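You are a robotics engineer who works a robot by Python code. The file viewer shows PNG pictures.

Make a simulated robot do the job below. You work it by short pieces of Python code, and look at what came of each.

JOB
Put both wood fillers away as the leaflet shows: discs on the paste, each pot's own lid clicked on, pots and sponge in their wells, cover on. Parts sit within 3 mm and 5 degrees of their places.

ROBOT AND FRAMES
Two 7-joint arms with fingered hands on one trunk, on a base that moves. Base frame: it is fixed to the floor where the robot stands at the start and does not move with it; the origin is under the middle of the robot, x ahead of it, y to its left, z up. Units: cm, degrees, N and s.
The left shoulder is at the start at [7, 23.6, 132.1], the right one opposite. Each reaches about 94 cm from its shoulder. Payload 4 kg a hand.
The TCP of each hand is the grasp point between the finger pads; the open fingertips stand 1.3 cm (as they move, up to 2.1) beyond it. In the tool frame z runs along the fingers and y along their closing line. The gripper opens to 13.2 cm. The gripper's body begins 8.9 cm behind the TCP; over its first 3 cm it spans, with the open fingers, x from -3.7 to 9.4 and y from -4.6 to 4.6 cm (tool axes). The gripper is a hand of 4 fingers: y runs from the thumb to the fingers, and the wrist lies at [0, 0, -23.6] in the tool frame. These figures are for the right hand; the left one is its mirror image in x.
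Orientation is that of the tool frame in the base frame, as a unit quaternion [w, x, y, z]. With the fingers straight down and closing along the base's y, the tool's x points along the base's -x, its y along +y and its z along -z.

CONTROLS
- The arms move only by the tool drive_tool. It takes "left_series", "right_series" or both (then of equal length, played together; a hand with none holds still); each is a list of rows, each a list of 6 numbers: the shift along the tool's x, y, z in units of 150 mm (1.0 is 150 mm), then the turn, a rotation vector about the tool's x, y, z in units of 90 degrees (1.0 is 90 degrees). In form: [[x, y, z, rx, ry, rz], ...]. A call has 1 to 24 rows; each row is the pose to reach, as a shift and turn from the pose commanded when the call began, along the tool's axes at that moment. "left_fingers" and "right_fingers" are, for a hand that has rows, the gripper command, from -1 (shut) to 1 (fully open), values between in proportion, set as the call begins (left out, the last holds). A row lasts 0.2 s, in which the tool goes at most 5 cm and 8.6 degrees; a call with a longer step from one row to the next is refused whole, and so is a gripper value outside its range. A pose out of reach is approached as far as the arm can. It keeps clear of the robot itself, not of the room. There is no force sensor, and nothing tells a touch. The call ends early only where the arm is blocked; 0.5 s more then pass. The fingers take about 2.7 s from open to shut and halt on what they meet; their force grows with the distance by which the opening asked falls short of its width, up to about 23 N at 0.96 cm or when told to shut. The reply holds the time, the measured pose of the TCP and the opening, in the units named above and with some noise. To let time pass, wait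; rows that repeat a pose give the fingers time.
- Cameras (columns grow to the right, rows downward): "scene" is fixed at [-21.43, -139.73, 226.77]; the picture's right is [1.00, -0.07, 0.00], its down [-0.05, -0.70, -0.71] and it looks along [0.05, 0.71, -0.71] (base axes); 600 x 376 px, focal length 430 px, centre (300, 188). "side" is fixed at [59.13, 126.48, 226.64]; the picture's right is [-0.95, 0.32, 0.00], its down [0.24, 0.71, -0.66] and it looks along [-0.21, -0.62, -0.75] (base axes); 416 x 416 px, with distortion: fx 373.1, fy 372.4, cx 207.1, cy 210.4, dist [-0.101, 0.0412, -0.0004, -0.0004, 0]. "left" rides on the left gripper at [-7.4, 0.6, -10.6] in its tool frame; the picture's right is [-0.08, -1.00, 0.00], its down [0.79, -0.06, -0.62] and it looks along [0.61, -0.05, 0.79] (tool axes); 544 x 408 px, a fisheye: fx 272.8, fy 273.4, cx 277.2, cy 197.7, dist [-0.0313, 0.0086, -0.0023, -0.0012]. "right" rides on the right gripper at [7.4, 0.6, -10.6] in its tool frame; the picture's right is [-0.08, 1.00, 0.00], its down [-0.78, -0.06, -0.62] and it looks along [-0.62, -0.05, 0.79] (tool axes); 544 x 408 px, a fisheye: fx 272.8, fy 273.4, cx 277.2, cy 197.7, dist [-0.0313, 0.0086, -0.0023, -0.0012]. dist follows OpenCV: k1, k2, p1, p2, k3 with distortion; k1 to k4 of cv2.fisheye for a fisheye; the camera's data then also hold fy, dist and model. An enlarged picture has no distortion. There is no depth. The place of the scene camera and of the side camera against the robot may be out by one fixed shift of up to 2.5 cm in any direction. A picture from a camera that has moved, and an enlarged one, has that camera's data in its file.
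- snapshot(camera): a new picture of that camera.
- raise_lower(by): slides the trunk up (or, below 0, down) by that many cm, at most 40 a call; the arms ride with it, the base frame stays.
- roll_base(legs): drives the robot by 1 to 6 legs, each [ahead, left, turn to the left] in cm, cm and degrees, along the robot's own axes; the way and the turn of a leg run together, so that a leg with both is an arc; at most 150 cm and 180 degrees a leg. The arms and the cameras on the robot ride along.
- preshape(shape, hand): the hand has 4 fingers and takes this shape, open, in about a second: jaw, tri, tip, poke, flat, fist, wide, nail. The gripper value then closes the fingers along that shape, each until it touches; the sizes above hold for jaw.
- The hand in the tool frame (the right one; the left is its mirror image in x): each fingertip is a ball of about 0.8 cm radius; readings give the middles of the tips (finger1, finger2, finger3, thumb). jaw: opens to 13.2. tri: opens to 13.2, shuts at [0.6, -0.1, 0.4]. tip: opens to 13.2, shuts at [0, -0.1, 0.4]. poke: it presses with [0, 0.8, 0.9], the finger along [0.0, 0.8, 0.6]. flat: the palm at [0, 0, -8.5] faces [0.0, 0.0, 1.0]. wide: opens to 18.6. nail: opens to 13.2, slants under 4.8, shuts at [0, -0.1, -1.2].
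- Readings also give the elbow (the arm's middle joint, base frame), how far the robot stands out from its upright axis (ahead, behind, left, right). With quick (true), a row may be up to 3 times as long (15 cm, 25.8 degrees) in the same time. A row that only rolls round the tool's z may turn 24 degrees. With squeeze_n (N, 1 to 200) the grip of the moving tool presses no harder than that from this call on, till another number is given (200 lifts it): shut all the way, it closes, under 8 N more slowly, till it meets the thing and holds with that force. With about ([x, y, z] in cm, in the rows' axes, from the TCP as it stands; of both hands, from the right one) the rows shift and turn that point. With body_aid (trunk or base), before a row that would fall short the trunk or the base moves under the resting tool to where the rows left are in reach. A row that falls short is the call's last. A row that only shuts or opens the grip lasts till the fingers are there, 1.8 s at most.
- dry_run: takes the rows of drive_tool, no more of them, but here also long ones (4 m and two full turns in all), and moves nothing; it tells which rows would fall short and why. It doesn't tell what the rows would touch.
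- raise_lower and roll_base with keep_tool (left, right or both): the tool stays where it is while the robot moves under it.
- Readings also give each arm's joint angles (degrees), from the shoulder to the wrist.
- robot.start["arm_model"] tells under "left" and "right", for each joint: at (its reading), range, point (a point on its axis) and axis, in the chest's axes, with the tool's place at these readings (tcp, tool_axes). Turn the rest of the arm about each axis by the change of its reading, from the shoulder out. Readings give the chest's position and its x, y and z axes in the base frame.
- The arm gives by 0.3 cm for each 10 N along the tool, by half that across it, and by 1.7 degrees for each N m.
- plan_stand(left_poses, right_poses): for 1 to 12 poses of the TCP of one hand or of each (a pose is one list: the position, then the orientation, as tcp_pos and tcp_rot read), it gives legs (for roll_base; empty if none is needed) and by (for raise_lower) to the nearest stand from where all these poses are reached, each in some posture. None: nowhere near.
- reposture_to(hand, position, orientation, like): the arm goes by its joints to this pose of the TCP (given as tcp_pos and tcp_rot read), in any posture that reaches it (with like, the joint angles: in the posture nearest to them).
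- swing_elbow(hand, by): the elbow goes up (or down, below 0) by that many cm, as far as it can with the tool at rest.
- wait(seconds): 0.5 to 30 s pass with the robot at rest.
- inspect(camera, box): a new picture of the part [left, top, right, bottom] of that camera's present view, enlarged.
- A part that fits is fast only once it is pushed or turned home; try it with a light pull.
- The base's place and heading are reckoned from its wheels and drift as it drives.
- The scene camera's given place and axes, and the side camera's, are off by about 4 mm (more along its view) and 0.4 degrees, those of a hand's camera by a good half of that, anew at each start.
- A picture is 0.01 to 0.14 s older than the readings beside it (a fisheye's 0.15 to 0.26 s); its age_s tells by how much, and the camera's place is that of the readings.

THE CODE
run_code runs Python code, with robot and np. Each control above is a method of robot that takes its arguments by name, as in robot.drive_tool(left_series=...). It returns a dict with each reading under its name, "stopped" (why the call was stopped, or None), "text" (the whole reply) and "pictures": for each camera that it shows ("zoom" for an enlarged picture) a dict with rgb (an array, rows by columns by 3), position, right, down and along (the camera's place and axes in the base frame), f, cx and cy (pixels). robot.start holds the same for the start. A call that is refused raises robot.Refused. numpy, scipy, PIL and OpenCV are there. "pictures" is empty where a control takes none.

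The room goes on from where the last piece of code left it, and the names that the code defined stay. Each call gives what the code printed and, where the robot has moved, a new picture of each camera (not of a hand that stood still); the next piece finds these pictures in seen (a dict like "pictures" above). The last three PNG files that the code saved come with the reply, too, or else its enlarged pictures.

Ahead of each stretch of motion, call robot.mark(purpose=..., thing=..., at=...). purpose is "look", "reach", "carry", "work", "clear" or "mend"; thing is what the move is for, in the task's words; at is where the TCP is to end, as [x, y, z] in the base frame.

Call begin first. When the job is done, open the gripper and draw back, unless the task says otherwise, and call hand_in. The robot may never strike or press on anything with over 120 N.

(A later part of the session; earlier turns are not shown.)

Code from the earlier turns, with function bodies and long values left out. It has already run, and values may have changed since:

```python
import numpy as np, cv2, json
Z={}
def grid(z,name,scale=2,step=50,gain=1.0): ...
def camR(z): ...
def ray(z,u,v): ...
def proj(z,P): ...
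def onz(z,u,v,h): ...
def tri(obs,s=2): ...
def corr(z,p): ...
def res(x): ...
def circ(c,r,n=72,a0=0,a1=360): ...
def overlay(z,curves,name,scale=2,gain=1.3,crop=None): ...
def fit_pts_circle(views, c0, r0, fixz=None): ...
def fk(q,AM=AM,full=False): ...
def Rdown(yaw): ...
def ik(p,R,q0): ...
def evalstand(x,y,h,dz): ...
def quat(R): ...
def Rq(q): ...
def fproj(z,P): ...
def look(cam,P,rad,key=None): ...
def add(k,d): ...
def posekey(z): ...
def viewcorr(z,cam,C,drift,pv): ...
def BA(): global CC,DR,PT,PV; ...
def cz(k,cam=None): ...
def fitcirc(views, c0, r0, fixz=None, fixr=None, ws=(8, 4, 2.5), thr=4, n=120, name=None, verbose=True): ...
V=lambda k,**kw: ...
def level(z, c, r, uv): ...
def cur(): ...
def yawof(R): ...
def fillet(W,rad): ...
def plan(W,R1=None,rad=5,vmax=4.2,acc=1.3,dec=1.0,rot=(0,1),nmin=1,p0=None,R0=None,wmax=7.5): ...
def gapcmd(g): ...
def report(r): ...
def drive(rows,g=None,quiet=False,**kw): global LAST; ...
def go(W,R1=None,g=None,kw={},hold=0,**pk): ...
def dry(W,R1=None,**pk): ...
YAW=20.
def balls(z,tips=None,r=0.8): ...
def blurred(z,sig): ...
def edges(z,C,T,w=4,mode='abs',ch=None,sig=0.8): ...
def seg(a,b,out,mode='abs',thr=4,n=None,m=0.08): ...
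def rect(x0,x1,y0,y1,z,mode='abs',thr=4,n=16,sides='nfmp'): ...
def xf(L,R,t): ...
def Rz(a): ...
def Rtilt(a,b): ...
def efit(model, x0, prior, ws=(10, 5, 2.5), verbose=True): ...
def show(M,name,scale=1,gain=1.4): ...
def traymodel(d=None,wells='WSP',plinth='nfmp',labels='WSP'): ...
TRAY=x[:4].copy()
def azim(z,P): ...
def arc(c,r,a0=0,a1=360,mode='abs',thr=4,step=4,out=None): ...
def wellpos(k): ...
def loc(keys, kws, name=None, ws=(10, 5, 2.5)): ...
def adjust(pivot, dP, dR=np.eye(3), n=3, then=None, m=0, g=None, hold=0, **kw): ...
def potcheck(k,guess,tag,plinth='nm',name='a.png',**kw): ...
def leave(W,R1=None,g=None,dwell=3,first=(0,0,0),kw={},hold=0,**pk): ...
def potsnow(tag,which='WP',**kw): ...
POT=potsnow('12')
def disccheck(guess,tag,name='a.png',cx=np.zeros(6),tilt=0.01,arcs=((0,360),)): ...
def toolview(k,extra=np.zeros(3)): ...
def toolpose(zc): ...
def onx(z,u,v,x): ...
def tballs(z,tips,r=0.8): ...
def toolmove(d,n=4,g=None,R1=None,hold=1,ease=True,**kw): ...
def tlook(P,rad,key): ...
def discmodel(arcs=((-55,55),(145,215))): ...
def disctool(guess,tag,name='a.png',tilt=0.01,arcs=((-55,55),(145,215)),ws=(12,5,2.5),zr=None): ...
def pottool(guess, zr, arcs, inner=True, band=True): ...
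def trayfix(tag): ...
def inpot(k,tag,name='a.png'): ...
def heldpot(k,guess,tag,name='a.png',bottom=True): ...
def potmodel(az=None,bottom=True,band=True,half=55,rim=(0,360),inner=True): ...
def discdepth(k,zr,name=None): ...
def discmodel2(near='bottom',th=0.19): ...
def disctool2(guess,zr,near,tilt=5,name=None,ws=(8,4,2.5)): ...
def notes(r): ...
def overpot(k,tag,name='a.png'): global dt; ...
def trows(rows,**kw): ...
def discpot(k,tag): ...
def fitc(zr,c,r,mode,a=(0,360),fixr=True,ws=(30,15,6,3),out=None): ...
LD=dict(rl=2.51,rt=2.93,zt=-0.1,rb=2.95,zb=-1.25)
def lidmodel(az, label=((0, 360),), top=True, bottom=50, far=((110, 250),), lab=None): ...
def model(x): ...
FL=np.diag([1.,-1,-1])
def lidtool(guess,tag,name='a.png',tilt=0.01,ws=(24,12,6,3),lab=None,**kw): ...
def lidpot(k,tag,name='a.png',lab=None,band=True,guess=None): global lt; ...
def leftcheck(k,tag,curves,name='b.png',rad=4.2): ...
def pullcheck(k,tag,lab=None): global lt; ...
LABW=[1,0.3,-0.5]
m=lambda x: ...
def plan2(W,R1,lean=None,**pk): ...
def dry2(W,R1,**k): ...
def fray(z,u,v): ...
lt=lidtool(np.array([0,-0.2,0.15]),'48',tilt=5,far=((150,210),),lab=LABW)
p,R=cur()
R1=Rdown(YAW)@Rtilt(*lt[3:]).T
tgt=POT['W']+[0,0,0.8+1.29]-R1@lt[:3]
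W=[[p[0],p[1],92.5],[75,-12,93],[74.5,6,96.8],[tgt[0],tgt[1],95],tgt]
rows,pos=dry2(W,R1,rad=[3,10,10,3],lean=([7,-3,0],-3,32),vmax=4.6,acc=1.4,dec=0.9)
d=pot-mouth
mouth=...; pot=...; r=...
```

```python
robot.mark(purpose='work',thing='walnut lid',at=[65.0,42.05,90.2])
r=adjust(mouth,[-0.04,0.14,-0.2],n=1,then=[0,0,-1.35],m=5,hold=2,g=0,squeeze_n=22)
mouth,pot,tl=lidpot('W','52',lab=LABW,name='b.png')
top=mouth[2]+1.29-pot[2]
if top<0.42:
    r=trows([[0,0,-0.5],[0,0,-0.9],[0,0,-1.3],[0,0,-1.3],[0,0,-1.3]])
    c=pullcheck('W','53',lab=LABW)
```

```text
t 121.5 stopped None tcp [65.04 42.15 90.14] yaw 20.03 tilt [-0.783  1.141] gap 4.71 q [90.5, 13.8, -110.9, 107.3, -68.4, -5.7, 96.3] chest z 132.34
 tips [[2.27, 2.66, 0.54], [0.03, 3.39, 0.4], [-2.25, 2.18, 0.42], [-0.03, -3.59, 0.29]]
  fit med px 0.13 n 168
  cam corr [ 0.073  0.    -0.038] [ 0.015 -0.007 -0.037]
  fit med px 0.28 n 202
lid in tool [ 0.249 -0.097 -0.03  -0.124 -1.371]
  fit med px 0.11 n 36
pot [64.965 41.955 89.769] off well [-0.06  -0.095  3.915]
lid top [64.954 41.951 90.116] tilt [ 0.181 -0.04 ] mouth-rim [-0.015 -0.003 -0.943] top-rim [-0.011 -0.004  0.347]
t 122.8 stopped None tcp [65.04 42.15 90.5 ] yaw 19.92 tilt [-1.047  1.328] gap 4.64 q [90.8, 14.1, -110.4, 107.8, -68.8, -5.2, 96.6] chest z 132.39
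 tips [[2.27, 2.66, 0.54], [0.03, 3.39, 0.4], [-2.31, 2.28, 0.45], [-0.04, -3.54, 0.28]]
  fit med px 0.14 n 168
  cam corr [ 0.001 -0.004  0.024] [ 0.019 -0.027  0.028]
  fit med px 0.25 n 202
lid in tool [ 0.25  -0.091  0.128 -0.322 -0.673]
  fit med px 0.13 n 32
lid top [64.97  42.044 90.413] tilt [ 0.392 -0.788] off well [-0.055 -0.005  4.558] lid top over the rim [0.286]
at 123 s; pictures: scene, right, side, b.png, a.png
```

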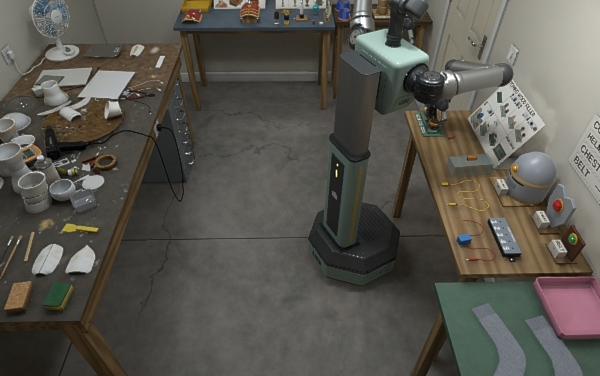

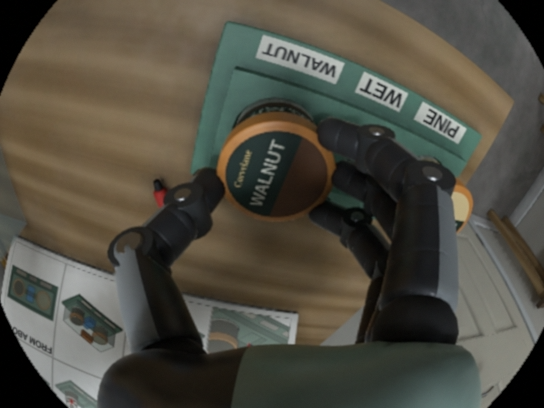

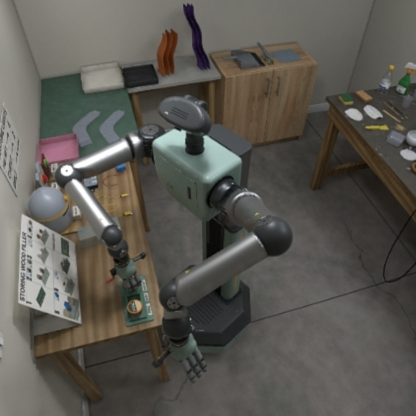

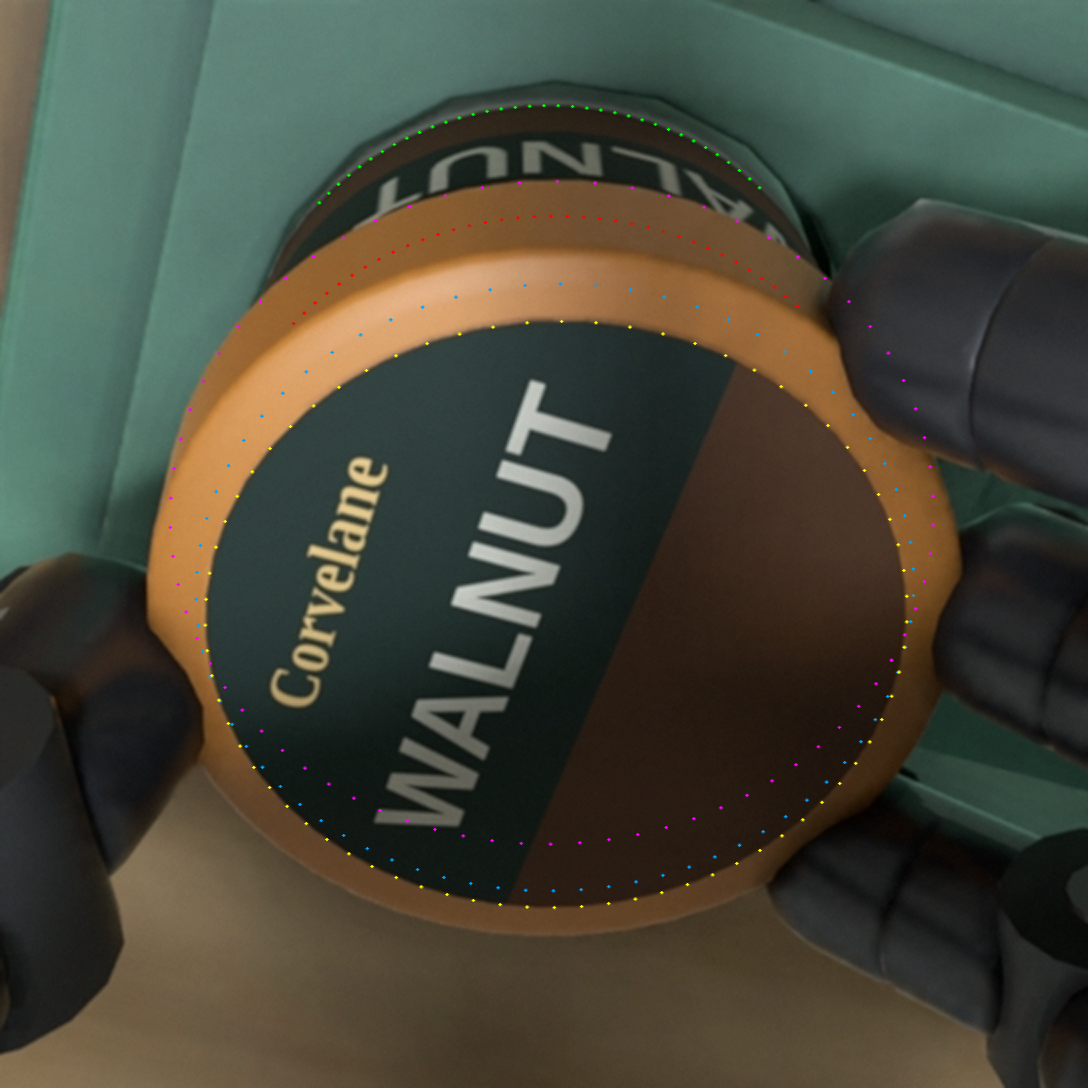

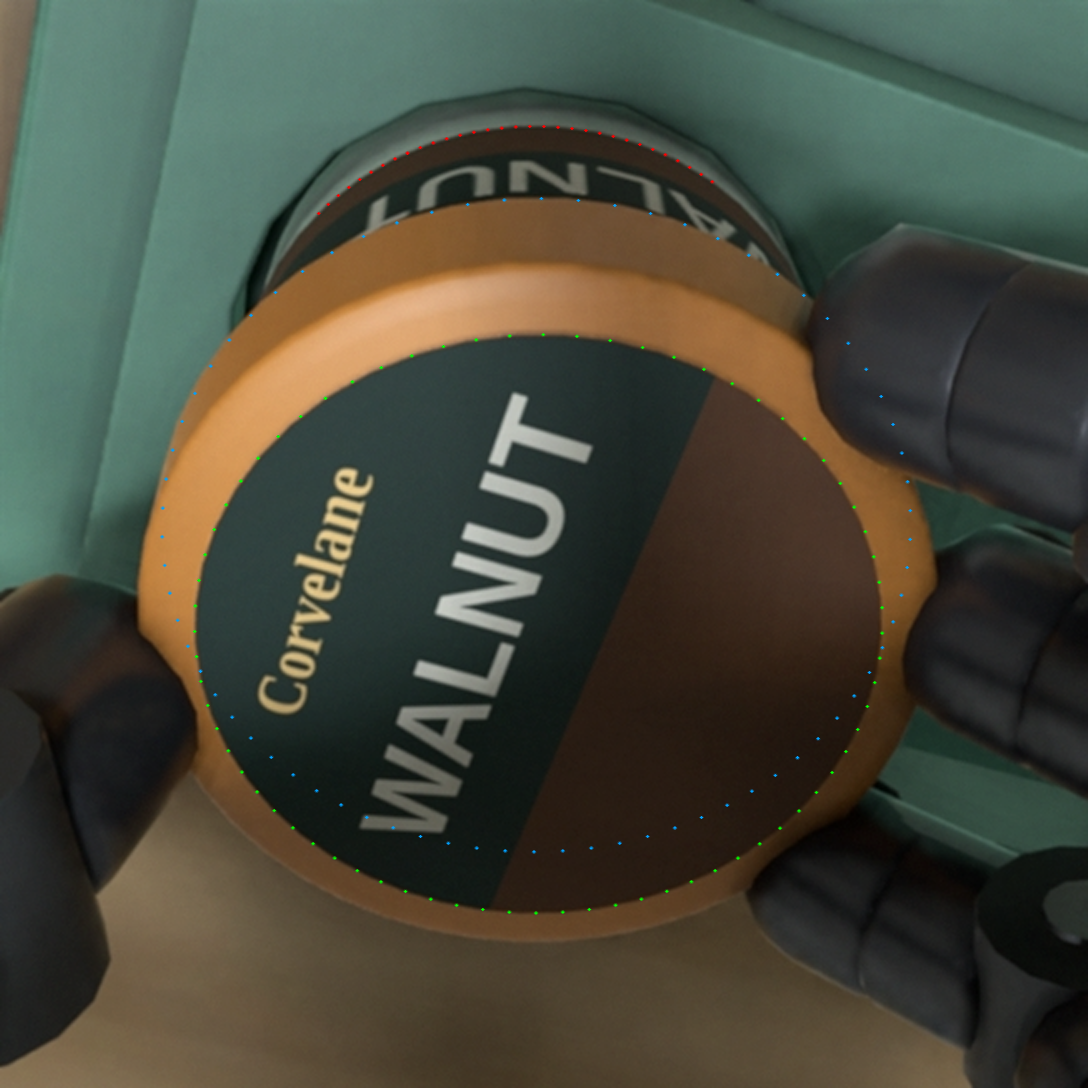

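```python
r=trows([[-0.02,-0.01,0.25],[-0.03,-0.02,0.42]])
robot.mark(purpose='clear',thing='walnut lid',at=[65.0,42.1,95.5])
r=drive(np.zeros((1,6)),g=7.2)
lt=lidtool(lt,'54',name=None,tilt=5,lab=LABW)
p_,R_=trayfix('54');LIDW=R_@lt[:3]+p_;print('walnut lid',LIDW,LIDW-wellpos('W'),np.degrees((R_@Rtilt(*lt[3:])@FL)[:2,2]))
# sponge from the earlier hand-camera view
SD=np.array([2.5,1.5,3.15])
BLUE=[1,0,-1]
zs=cz('right_S27');grid(Z['right_S27'],'a.png',2,gain=1.5)
p,R=cur();R1=Rdown(98);tgt=np.array([55.3,-33.2,92.0])
for W,rad in (([[p[0],p[1],95.5],[72,6,96.8],[68,-14,93.5],tgt],[4,10,12]),([[p[0],p[1],95.5],[70,6,96.8],tgt+[0,0,1],tgt],[4,14,1])):
    rows,pos=dry2(W,R1,rad=rad,lean=([9,-4,0],-3,32),vmax=4.5,acc=1.5,dec=1.1)
```

```text
t 123.5 stopped None tcp [64.99 42.13 90.19] yaw 19.92 tilt [-0.935  1.348] gap 4.64 q [90.5, 14.1, -110.6, 107.6, -68.6, -5.5, 96.4] chest z 132.4
 tips [[2.27, 2.66, 0.54], [0.03, 3.39, 0.4], [-2.31, 2.12, 0.49], [-0.04, -3.54, 0.28]]
t 125.0 stopped None tcp [64.99 42.14 90.16] yaw 19.92 tilt [-1.047  1.328] gap 7.28 q [90.5, 14.1, -110.6, 107.5, -68.6, -5.5, 96.3] chest z 132.39
 tips [[2.31, 4.37, 0.53], [-0.07, 4.51, 0.47], [-2.29, 4.37, 0.47], [-0.02, -4.57, 0.39]]
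  fit med px 0.23 n 233
lid in tool [ 0.247 -0.058  0.111 -0.308 -1.613]
  fit med px 0.12 n 165
  cam corr [0.084 0.082 0.002] [ 0.003  0.014 -0.029]
walnut lid [65.    42.046 90.104] [-0.025 -0.003  4.25 ] [0.067 0.   ]
23 every row is in reach
22 every row is in reach
at 125 s; pictures: scene, right, side, a.png
```

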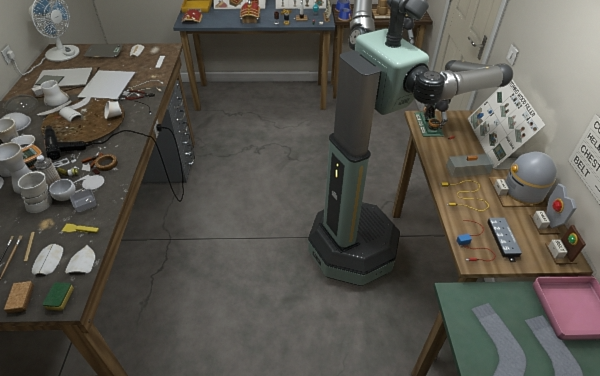

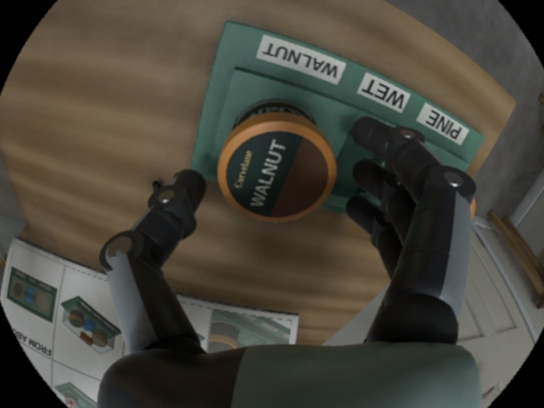

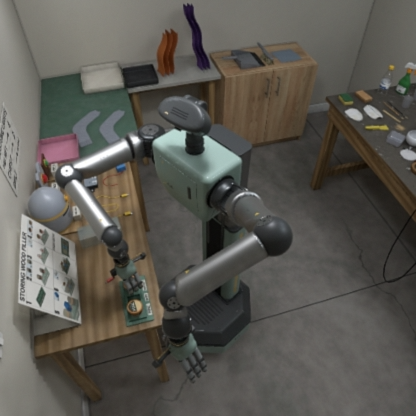

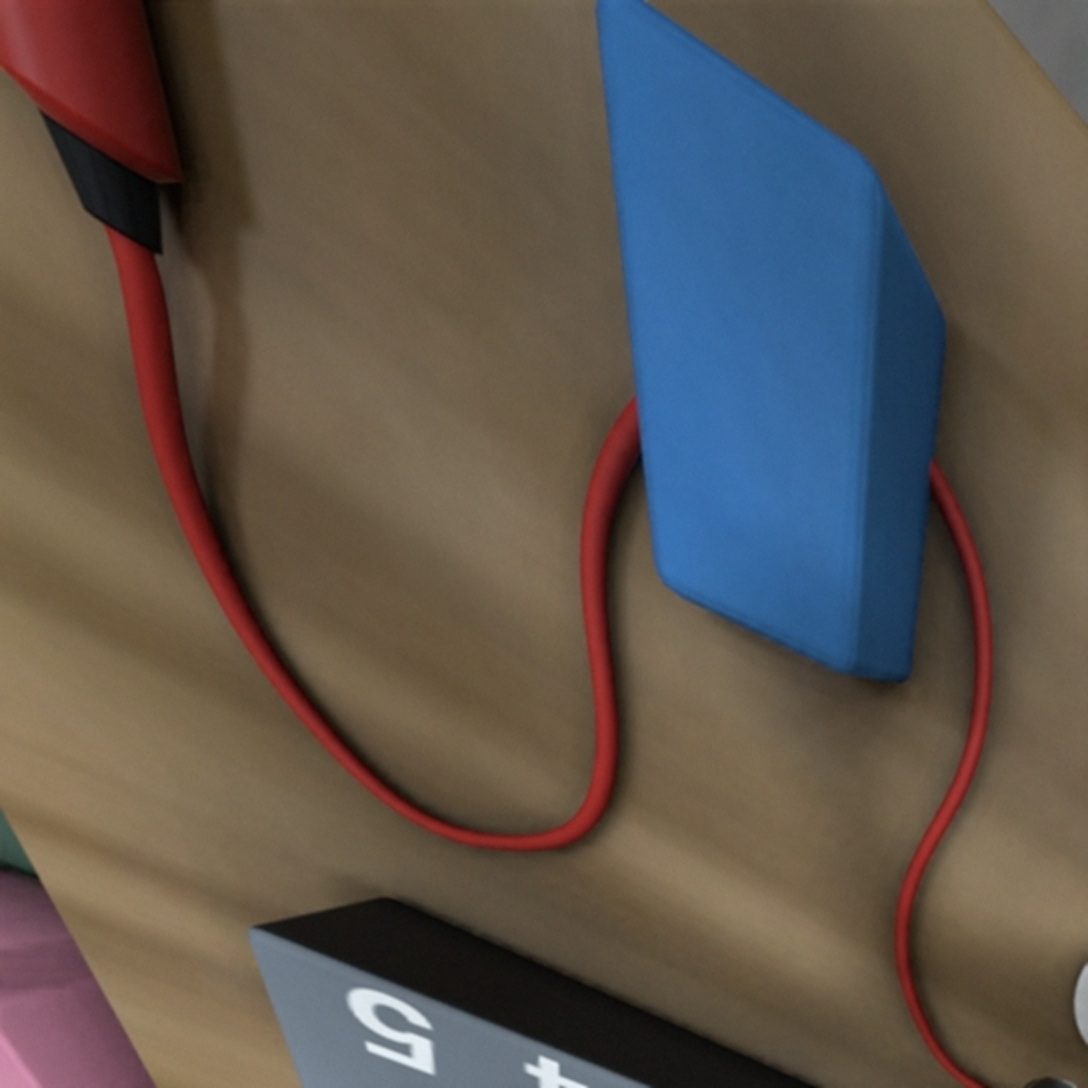

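```python
robot.mark(purpose='reach',thing='sponge',at=[55.3,-33.2,86.6])
r=drive(rows);notes(r)
if np.linalg.norm(cur()[0]-tgt)<2:
    LAST=r=robot.preshape(shape='tip',hand='right');report(r)
    p_,R_=toolpose(cz(robot.snapshot(camera='right')['pictures']['right']));g0=R_.T@(np.array([55.3,-33.2,87.0])-p_);print(g0)
    zr=tlook(g0+[0,0,1],4,'right_s55')
    def boxpts(c,a,d): 
        L=rect(-d[1],d[1],-d[0],d[0],0,n=20)+rect(-d[1],d[1],-d[0],d[0],d[2],n=20);return [e['P'] for e in xf(L,Rz(a),np.array(c))]
    overlay(zr,[np.vstack(boxpts(g0,0,SD))],'a.png',gain=1.5)
```

```text
t 130.5 stopped None tcp [ 55.31 -32.96  92.03] yaw 97.87 tilt [ 0.086 -0.075] gap 7.31 q [73.3, 136.5, -107.7, 105.4, -58.6, 4.0, -105.6] chest z 132.17
 tips [[2.31, 4.37, 0.53], [-0.01, 4.44, 0.49], [-2.29, 4.37, 0.47], [-0.02, -4.57, 0.39]]
['right_elbow: [31.96, -24.87, 138.03]']
t 131.4 stopped None tcp [ 55.27 -32.99  92.04] yaw 97.87 tilt [ 0.173 -0.151] gap 13.18 q [73.3, 136.5, -107.7, 105.4, -58.6, 4.0, -105.6] chest z 132.17
 tips [[2.24, 9.75, -0.81], [0.04, 7.4, 0.55], [-2.36, 9.73, -0.69], [-0.03, -7.27, 0.36]]
[ 0.01  -0.185  5.023]
at 131 s; pictures: scene, right, side, a.png
```

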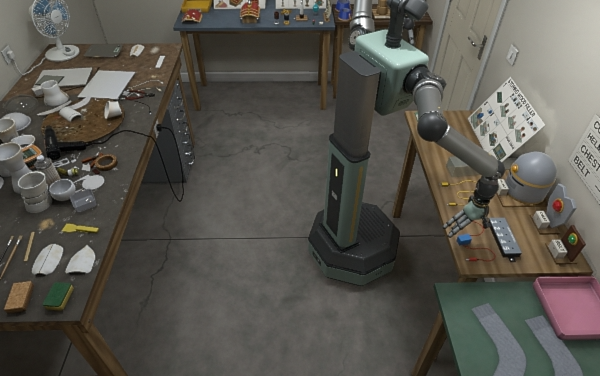

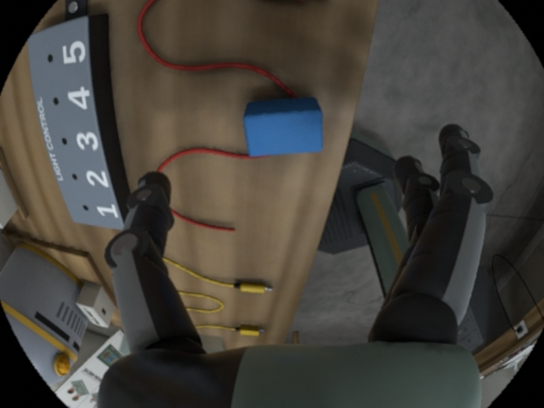

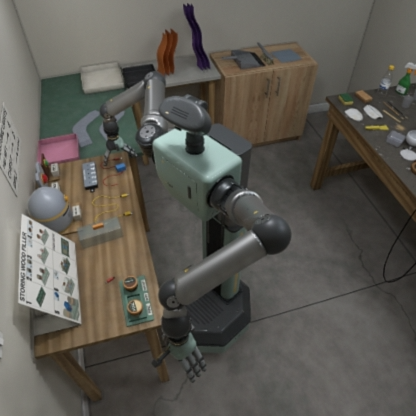

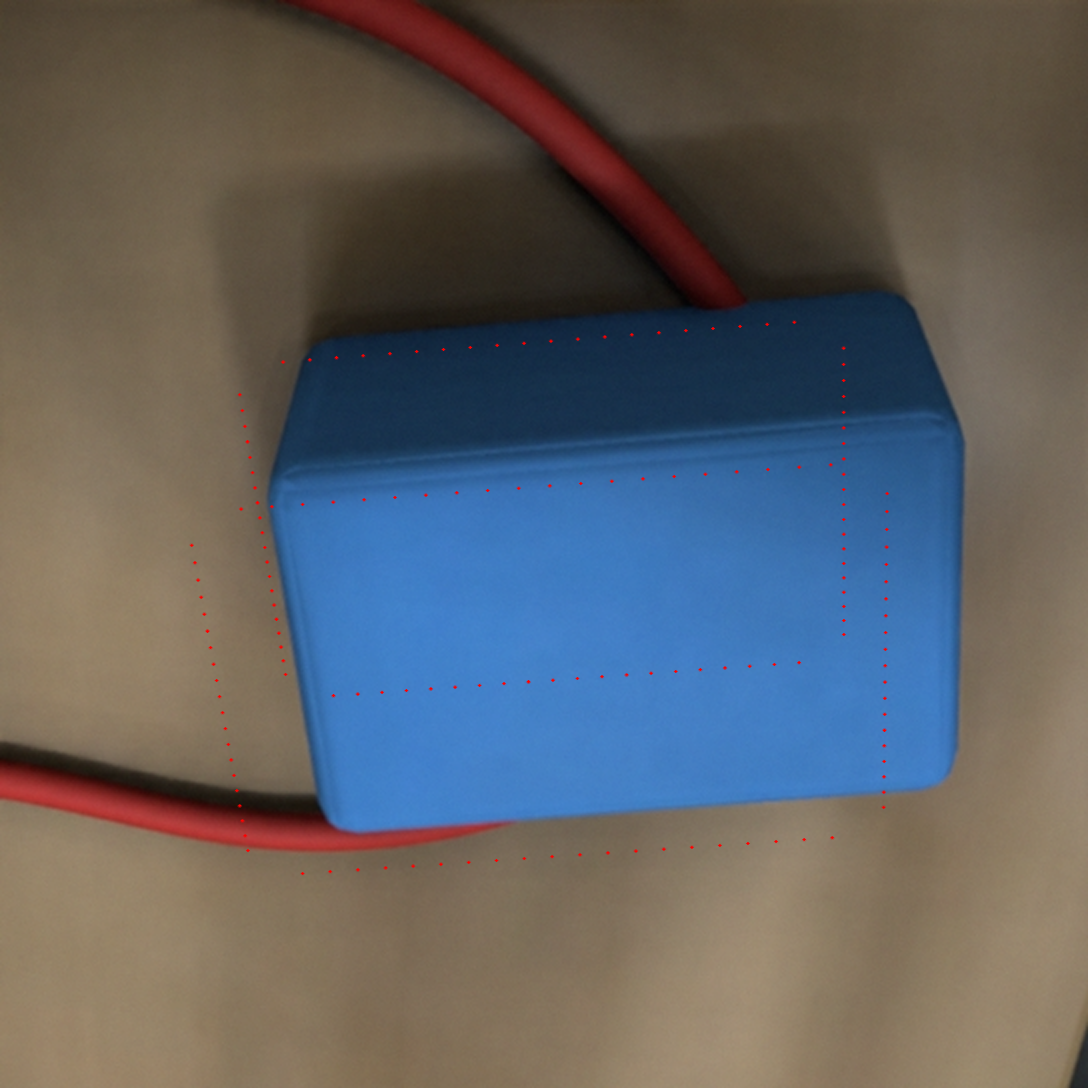

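```python
def boxsil(z,c,Rb,h,r=0.2,mode=BLUE,thr=5,n=20,skip=None,sel=None,m=0.12):
    # silhouette of a rounded box: centre c, axes Rb, half sizes h
    o=Rb.T@(z['position']-c);L=[];hi_=np.array(h)-r;idx=[]
    for a in range(3):
        b,d=(a+1)%3,(a+2)%3
        for sb in(-1,1):
            for sd in(-1,1):
                key=(a,sb,sd)
                if sel is None:
                    if (sb*o[b]>h[b])==(sd*o[d]>h[d]): continue
                elif key not in sel: continue
                P0=np.zeros(3);P0[b]=sb*hi_[b];P0[d]=sd*hi_[d];e=np.eye(3)[a]
                nn=np.cross(e,o-P0);nn/=np.linalg.norm(nn)
                if nn@P0<0: nn=-nn
                P0=P0+r*nn;L.append(seg(P0-e*h[a],P0+e*h[a],nn,mode,thr,n,m));idx.append(key)
    return xf(L,Rb,c),idx
ks=['right_s55','right_S27','right_R','scene_R','side_R'];base=[cz(k) for k in ks]
c0=[R_@np.array([0.3,0.37,5.02+1.6])+p_,np.array([55.3,-33.2,85.5]),np.array([55.75,-33.65,85.5]),np.array([55.75,-33.65,85.5]),np.array([55.75,-33.65,85.5])]
h0=np.array([2.52,1.52,1.6]);sels=[boxsil(z,c,Rz(8),h0)[1] for z,c in zip(base,c0)]
def model(x): return [(z,boxsil(z,np.r_[x[5+2*i:7+2*i],x[4]+x[15+i]],Rz(x[3]+x[20+i]),x[:3],sel=sels[i])[0]) for i,z in enumerate(base)]
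x=efit(model,np.r_[h0,8,85.5,np.array(c0)[:,:2].ravel(),np.zeros(10)],lambda x:np.r_[x[15:20]/0.1,x[20:]/0.3,(x[4]-x[2]-83.92)/0.1],ws=(40,20,10,5,3))
print(x[:5],x[5:15].reshape(-1,2),x[15:]);show(model(x)[:3],'a.png');SH=x[:3].copy()
```

```text
fit med px 0.14 n 598
[ 2.476  1.464  1.583  8.282 85.491] [[ 54.77  -33.582]
 [ 55.165 -33.43 ]
 [ 55.684 -33.919]
 [ 55.671 -33.793]
 [ 55.664 -33.936]] [ 0.057 -0.064 -0.007  0.     0.002  0.022 -0.037 -0.035 -0.023  0.073]
at 131 s; pictures: a.png
```

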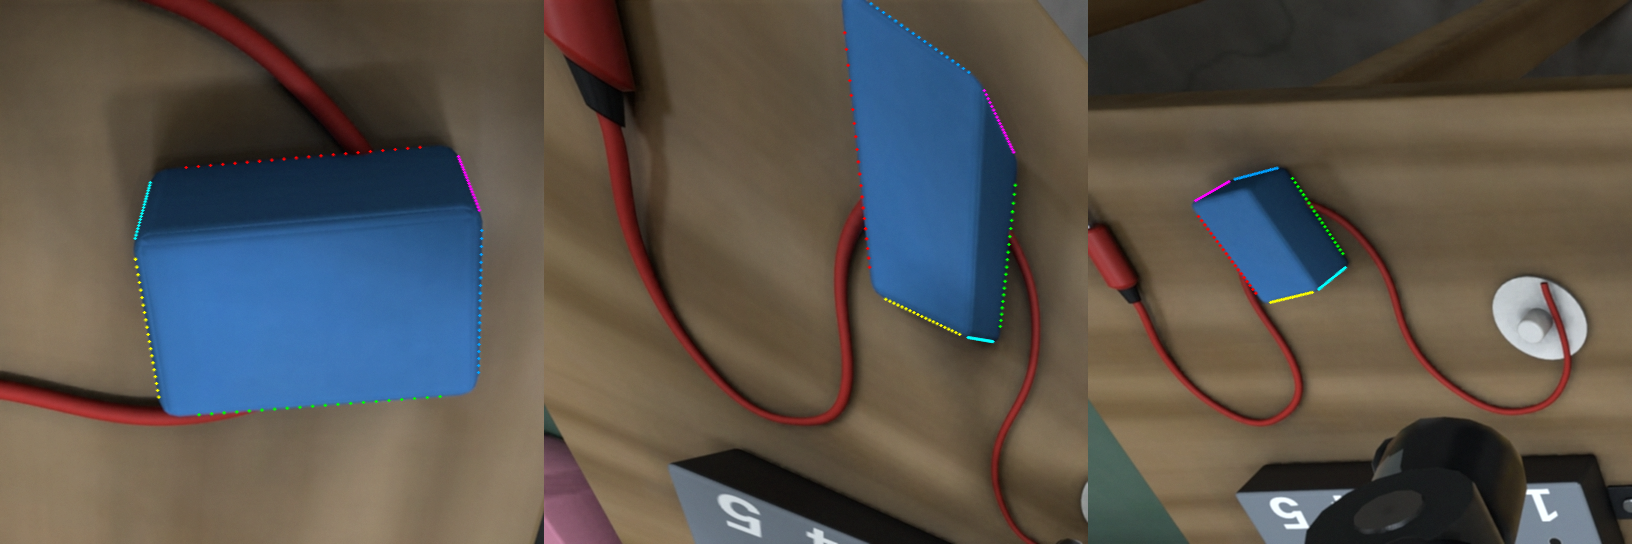

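```python
def spongetool(guess,tag,name='a.png',tilt=0.01,ws=(30,15,8,4),drop=()):
    zr=tlook(np.array(guess[:3])-[0,0,0.5],3.8,'right_s'+tag)
    Rb=lambda x:Rtilt(x[4],x[5])@Rz(90+x[3])
    g=np.r_[guess,np.zeros(6-len(guess))];sel=[k for k in boxsil(zr,g[:3],Rb(g),SH)[1] if k not in drop]
    m=lambda x:[(zr,boxsil(zr,x[:3],Rb(x),SH,sel=sel)[0])]
    x=efit(m,g,lambda x:x[4:]/tilt,ws=ws);print('sponge in tool',x)
    if name: overlay(zr,[e['P'] for e in m(x)[0][1]],name)
    return x,Rb(x)
st,Rs=spongetool([0.3,0.37,6.6],'55',name=None)
p,R=cur();d=st[:3]-[0,-0.1,1.28];tgt=p+R@d
R1=Rdown(yawof(R)-st[3])
r=go([tgt+[0,0,3],tgt],R1,g=6.4,rad=2.5,vmax=1.6,acc=0.8,dec=0.4,hold=2);notes(r)
st,Rs=spongetool([0,-0.1,1.28],'56')
```

```text
fit med px 0.14 n 120
sponge in tool [ 0.311  0.391  6.48  -0.427 -0.    -0.   ]
t 133.7 stopped None tcp [ 54.73 -33.51  86.95] yaw 98.28 tilt [-0.11   0.398] gap 6.39 q [77.6, 133.1, -117.3, 100.2, -52.8, 2.6, -108.5] chest z 131.88
 tips [[2.22, 9.84, -0.79], [-0.02, 3.83, 0.54], [-2.25, 10.11, -1.07], [0.1, -4.31, 0.38]]
['right_elbow: [33.16, -25.68, 135.21]']
  fit med px 0.19 n 119
sponge in tool [-0.078 -0.268  1.341  0.007  0.    -0.   ]
at 134 s; pictures: scene, right, side, a.png
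```

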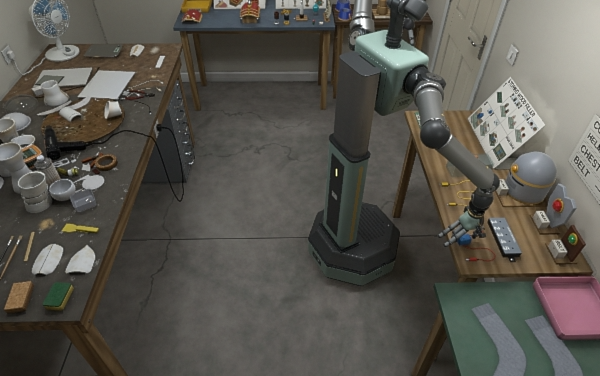

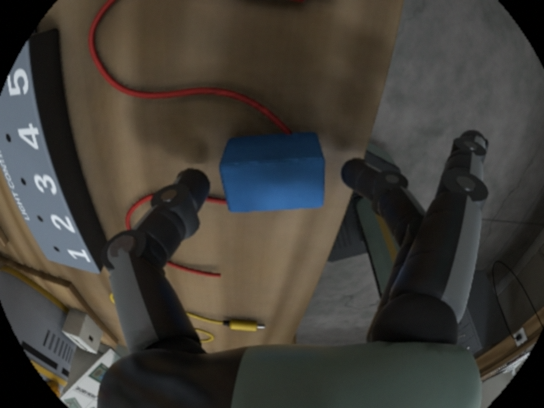

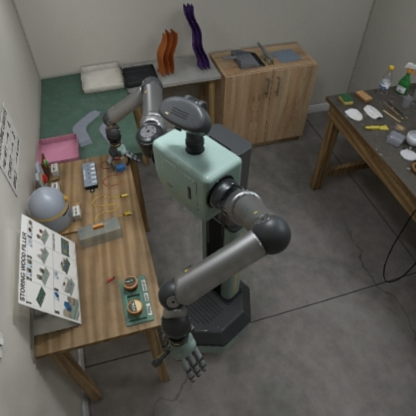

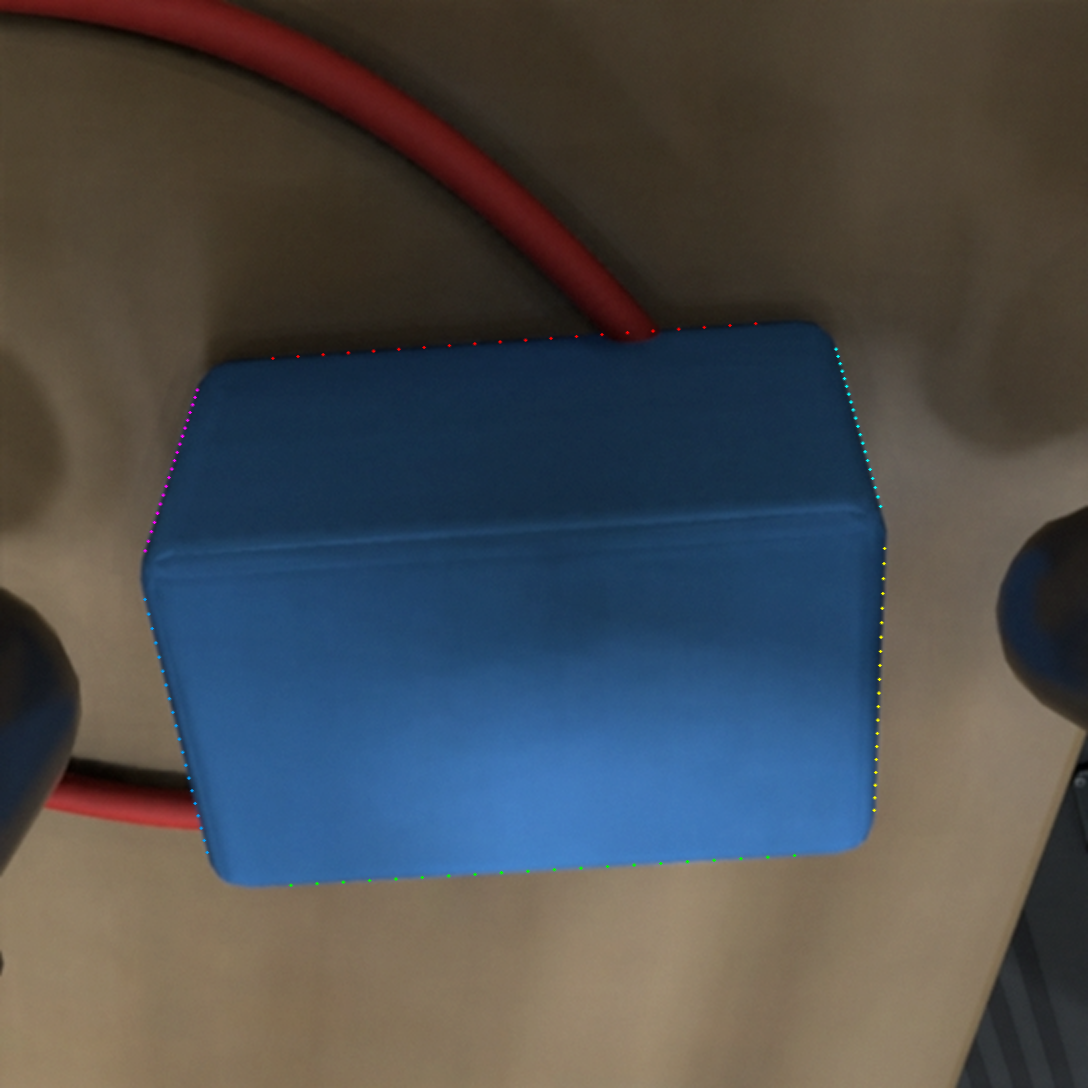

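```python
r=trows([[-0.05,-0.1,0.05]]*6,g=0,squeeze_n=8)
robot.mark(purpose='carry',thing='sponge',at=[65.3,47.9,87.5])
r=trows([[0,0,-z] for z in (0.1,0.5,1.2,2.0,2.0)])
st,Rs=spongetool([0,-0.15,1.28],'57',tilt=5)
p,R=cur()
def toolfor(Robj_in_tool,Rwant): return Rwant@Robj_in_tool.T
# sponge axes in the base: long axis along the tray's x, z down (as in the tool frame)
Rwant=Rdown(90+TRAY[3])@Rz(90)
R1=toolfor(Rs,Rwant);print(yawof(R1),np.degrees(R1[:2,2]))
tgt=wellpos('S')+[0,0,5.2+SH[2]]-R1@st[:3];print(tgt)
W=[[p[0]+1,p[1]+2,95],[68,-12,95.5],[71.5,6,98.6],[tgt[0],tgt[1],96.5],tgt]
rows,pos=dry2(W,R1,rad=[5,10,10,2.5],lean=([7,-3,0],-3,32),vmax=4.7,acc=1.5,dec=1.0);print(pos.round(1))
```

```text
t 135.4 stopped None tcp [ 54.9  -33.47  86.99] yaw 98.27 tilt [0.052 0.41 ] gap 4.63 q [77.7, 132.9, -117.4, 100.3, -52.7, 2.5, -108.3] chest z 131.88
 tips [[2.3, 8.59, -0.01], [0.03, 2.78, 0.54], [-2.34, 8.52, 0.0], [-0.07, -3.46, 0.28]]
t 136.8 stopped None tcp [ 54.72 -33.4   88.78] yaw 98.27 tilt [0.063 0.248] gap 4.62 q [75.3, 134.4, -113.7, 102.1, -54.4, 3.6, -107.7] chest z 131.88
 tips [[2.26, 7.85, 0.46], [0.03, 2.78, 0.54], [-2.35, 7.85, 0.39], [-0.07, -3.46, 0.28]]
  fit med px 0.17 n 120
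sponge in tool [-0.01  -0.345  1.257 -0.042  0.264 -0.303]
87.15144451963697 [-0.29   0.279]
[64.971 47.872 93.897]
24 every row is in reach
[[ 54.8 -33.2  89.5]
 [ 55.2 -32.4  91.5]
 [ 56.4 -30.4  94.1]
 [ 58.7 -26.7  95.1]
 [ 61.1 -22.9  95.2]
 [ 63.5 -19.1  95.3]
 [ 65.6 -15.1  95.6]
 [ 67.4 -11.   95.9]
 [ 68.9  -6.7  96.5]
 [ 69.9  -2.4  97.1]
 [ 70.5   2.   97.8]
 [ 70.7   6.5  98.1]
 [ 70.5  11.   98.2]
 [ 70.   15.5  98.1]
 [ 69.3  20.   97.9]
 [ 68.6  24.4  97.7]
 [ 67.9  28.9  97.5]
 [ 67.2  33.3  97.2]
 [ 66.5  37.8  97. ]
 [ 65.9  41.9  96.8]
 [ 65.4  45.2  96.6]
 [ 65.1  47.3  95.8]
 [ 65.   47.8  94.4]
 [ 65.   47.9  93.9]]
at 137 s; pictures: scene, right, side, a.png
```

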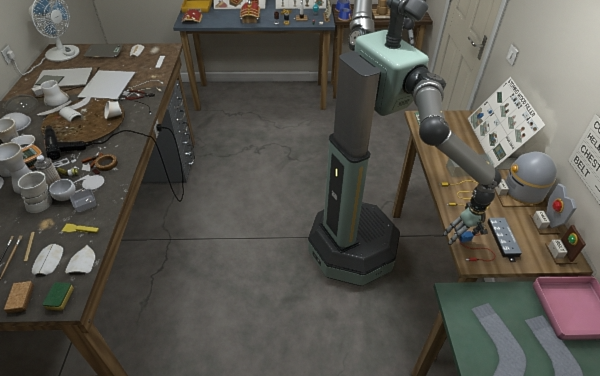

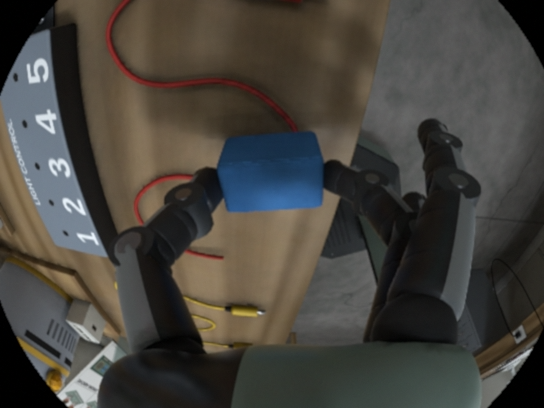

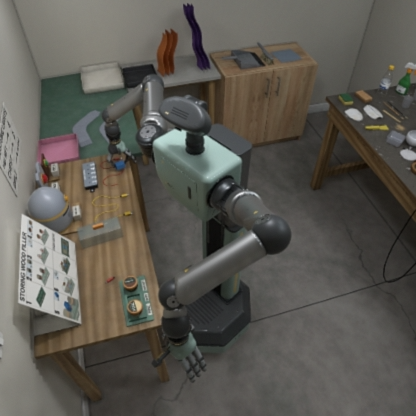

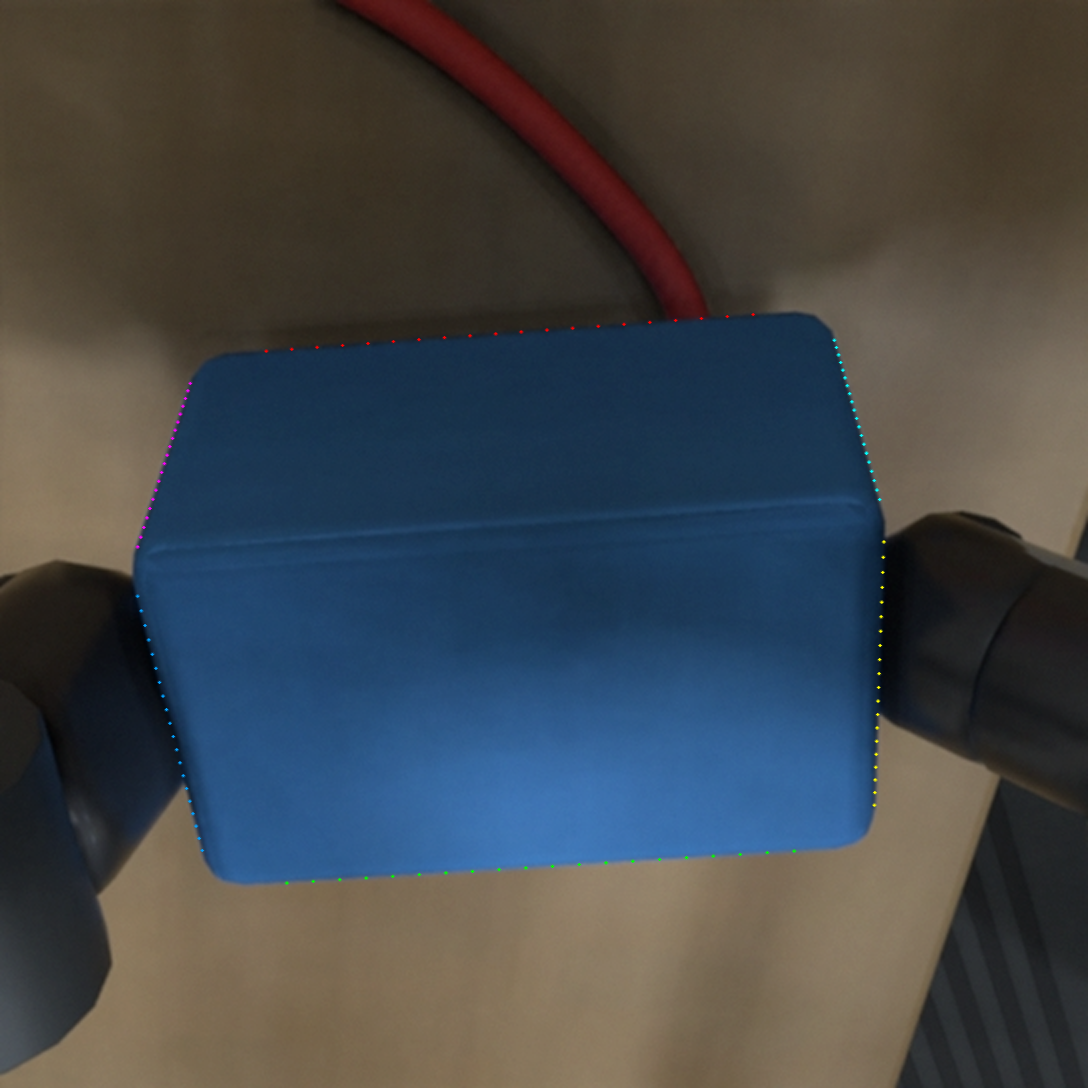

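```python
r=drive(rows);notes(r)
if np.linalg.norm(cur()[0]-tgt)<2:
    look('right',wellpos('S')+[-2,-2,0],9,'right_t58')
    kw=dict(wells='',plinth='nm',labels='WS')
    cx=loc(['right_t58'],[kw],ws=(16,8,4,2.5));z=corr(cz('right_t58'),cx)
    overlay(z,[e['P'] for e in xf(traymodel(wells='S'),Rz(TRAY[3]),TRAY[:3])]+[circ(LIDW,LD['rl'])],'a.png')
    st,Rs=spongetool(st,'58',tilt=5,name='b.png',ws=(15,8,4))
```

```text
t 142.5 stopped None tcp [64.8  47.53 93.64] yaw 87.25 tilt [-0.32  0.17] gap 4.58 q [97.8, 4.0, -112.0, 100.0, -67.3, 4.0, 32.0] chest z 132.33
 tips [[2.26, 7.85, 0.46], [-0.01, 2.74, 0.54], [-2.23, 7.67, 0.4], [-0.07, -3.46, 0.28]]
['right_elbow: [73.39, 22.47, 136.1]']
  fit med px 0.12 n 142
  cam corr [0.235 0.106 0.066] [-0.031 -0.081  0.005]
  fit med px 0.26 n 115
sponge in tool [-0.031 -0.365  1.274 -0.041 -0.014 -0.259]
at 143 s; pictures: scene, right, side, a.png, b.png
```

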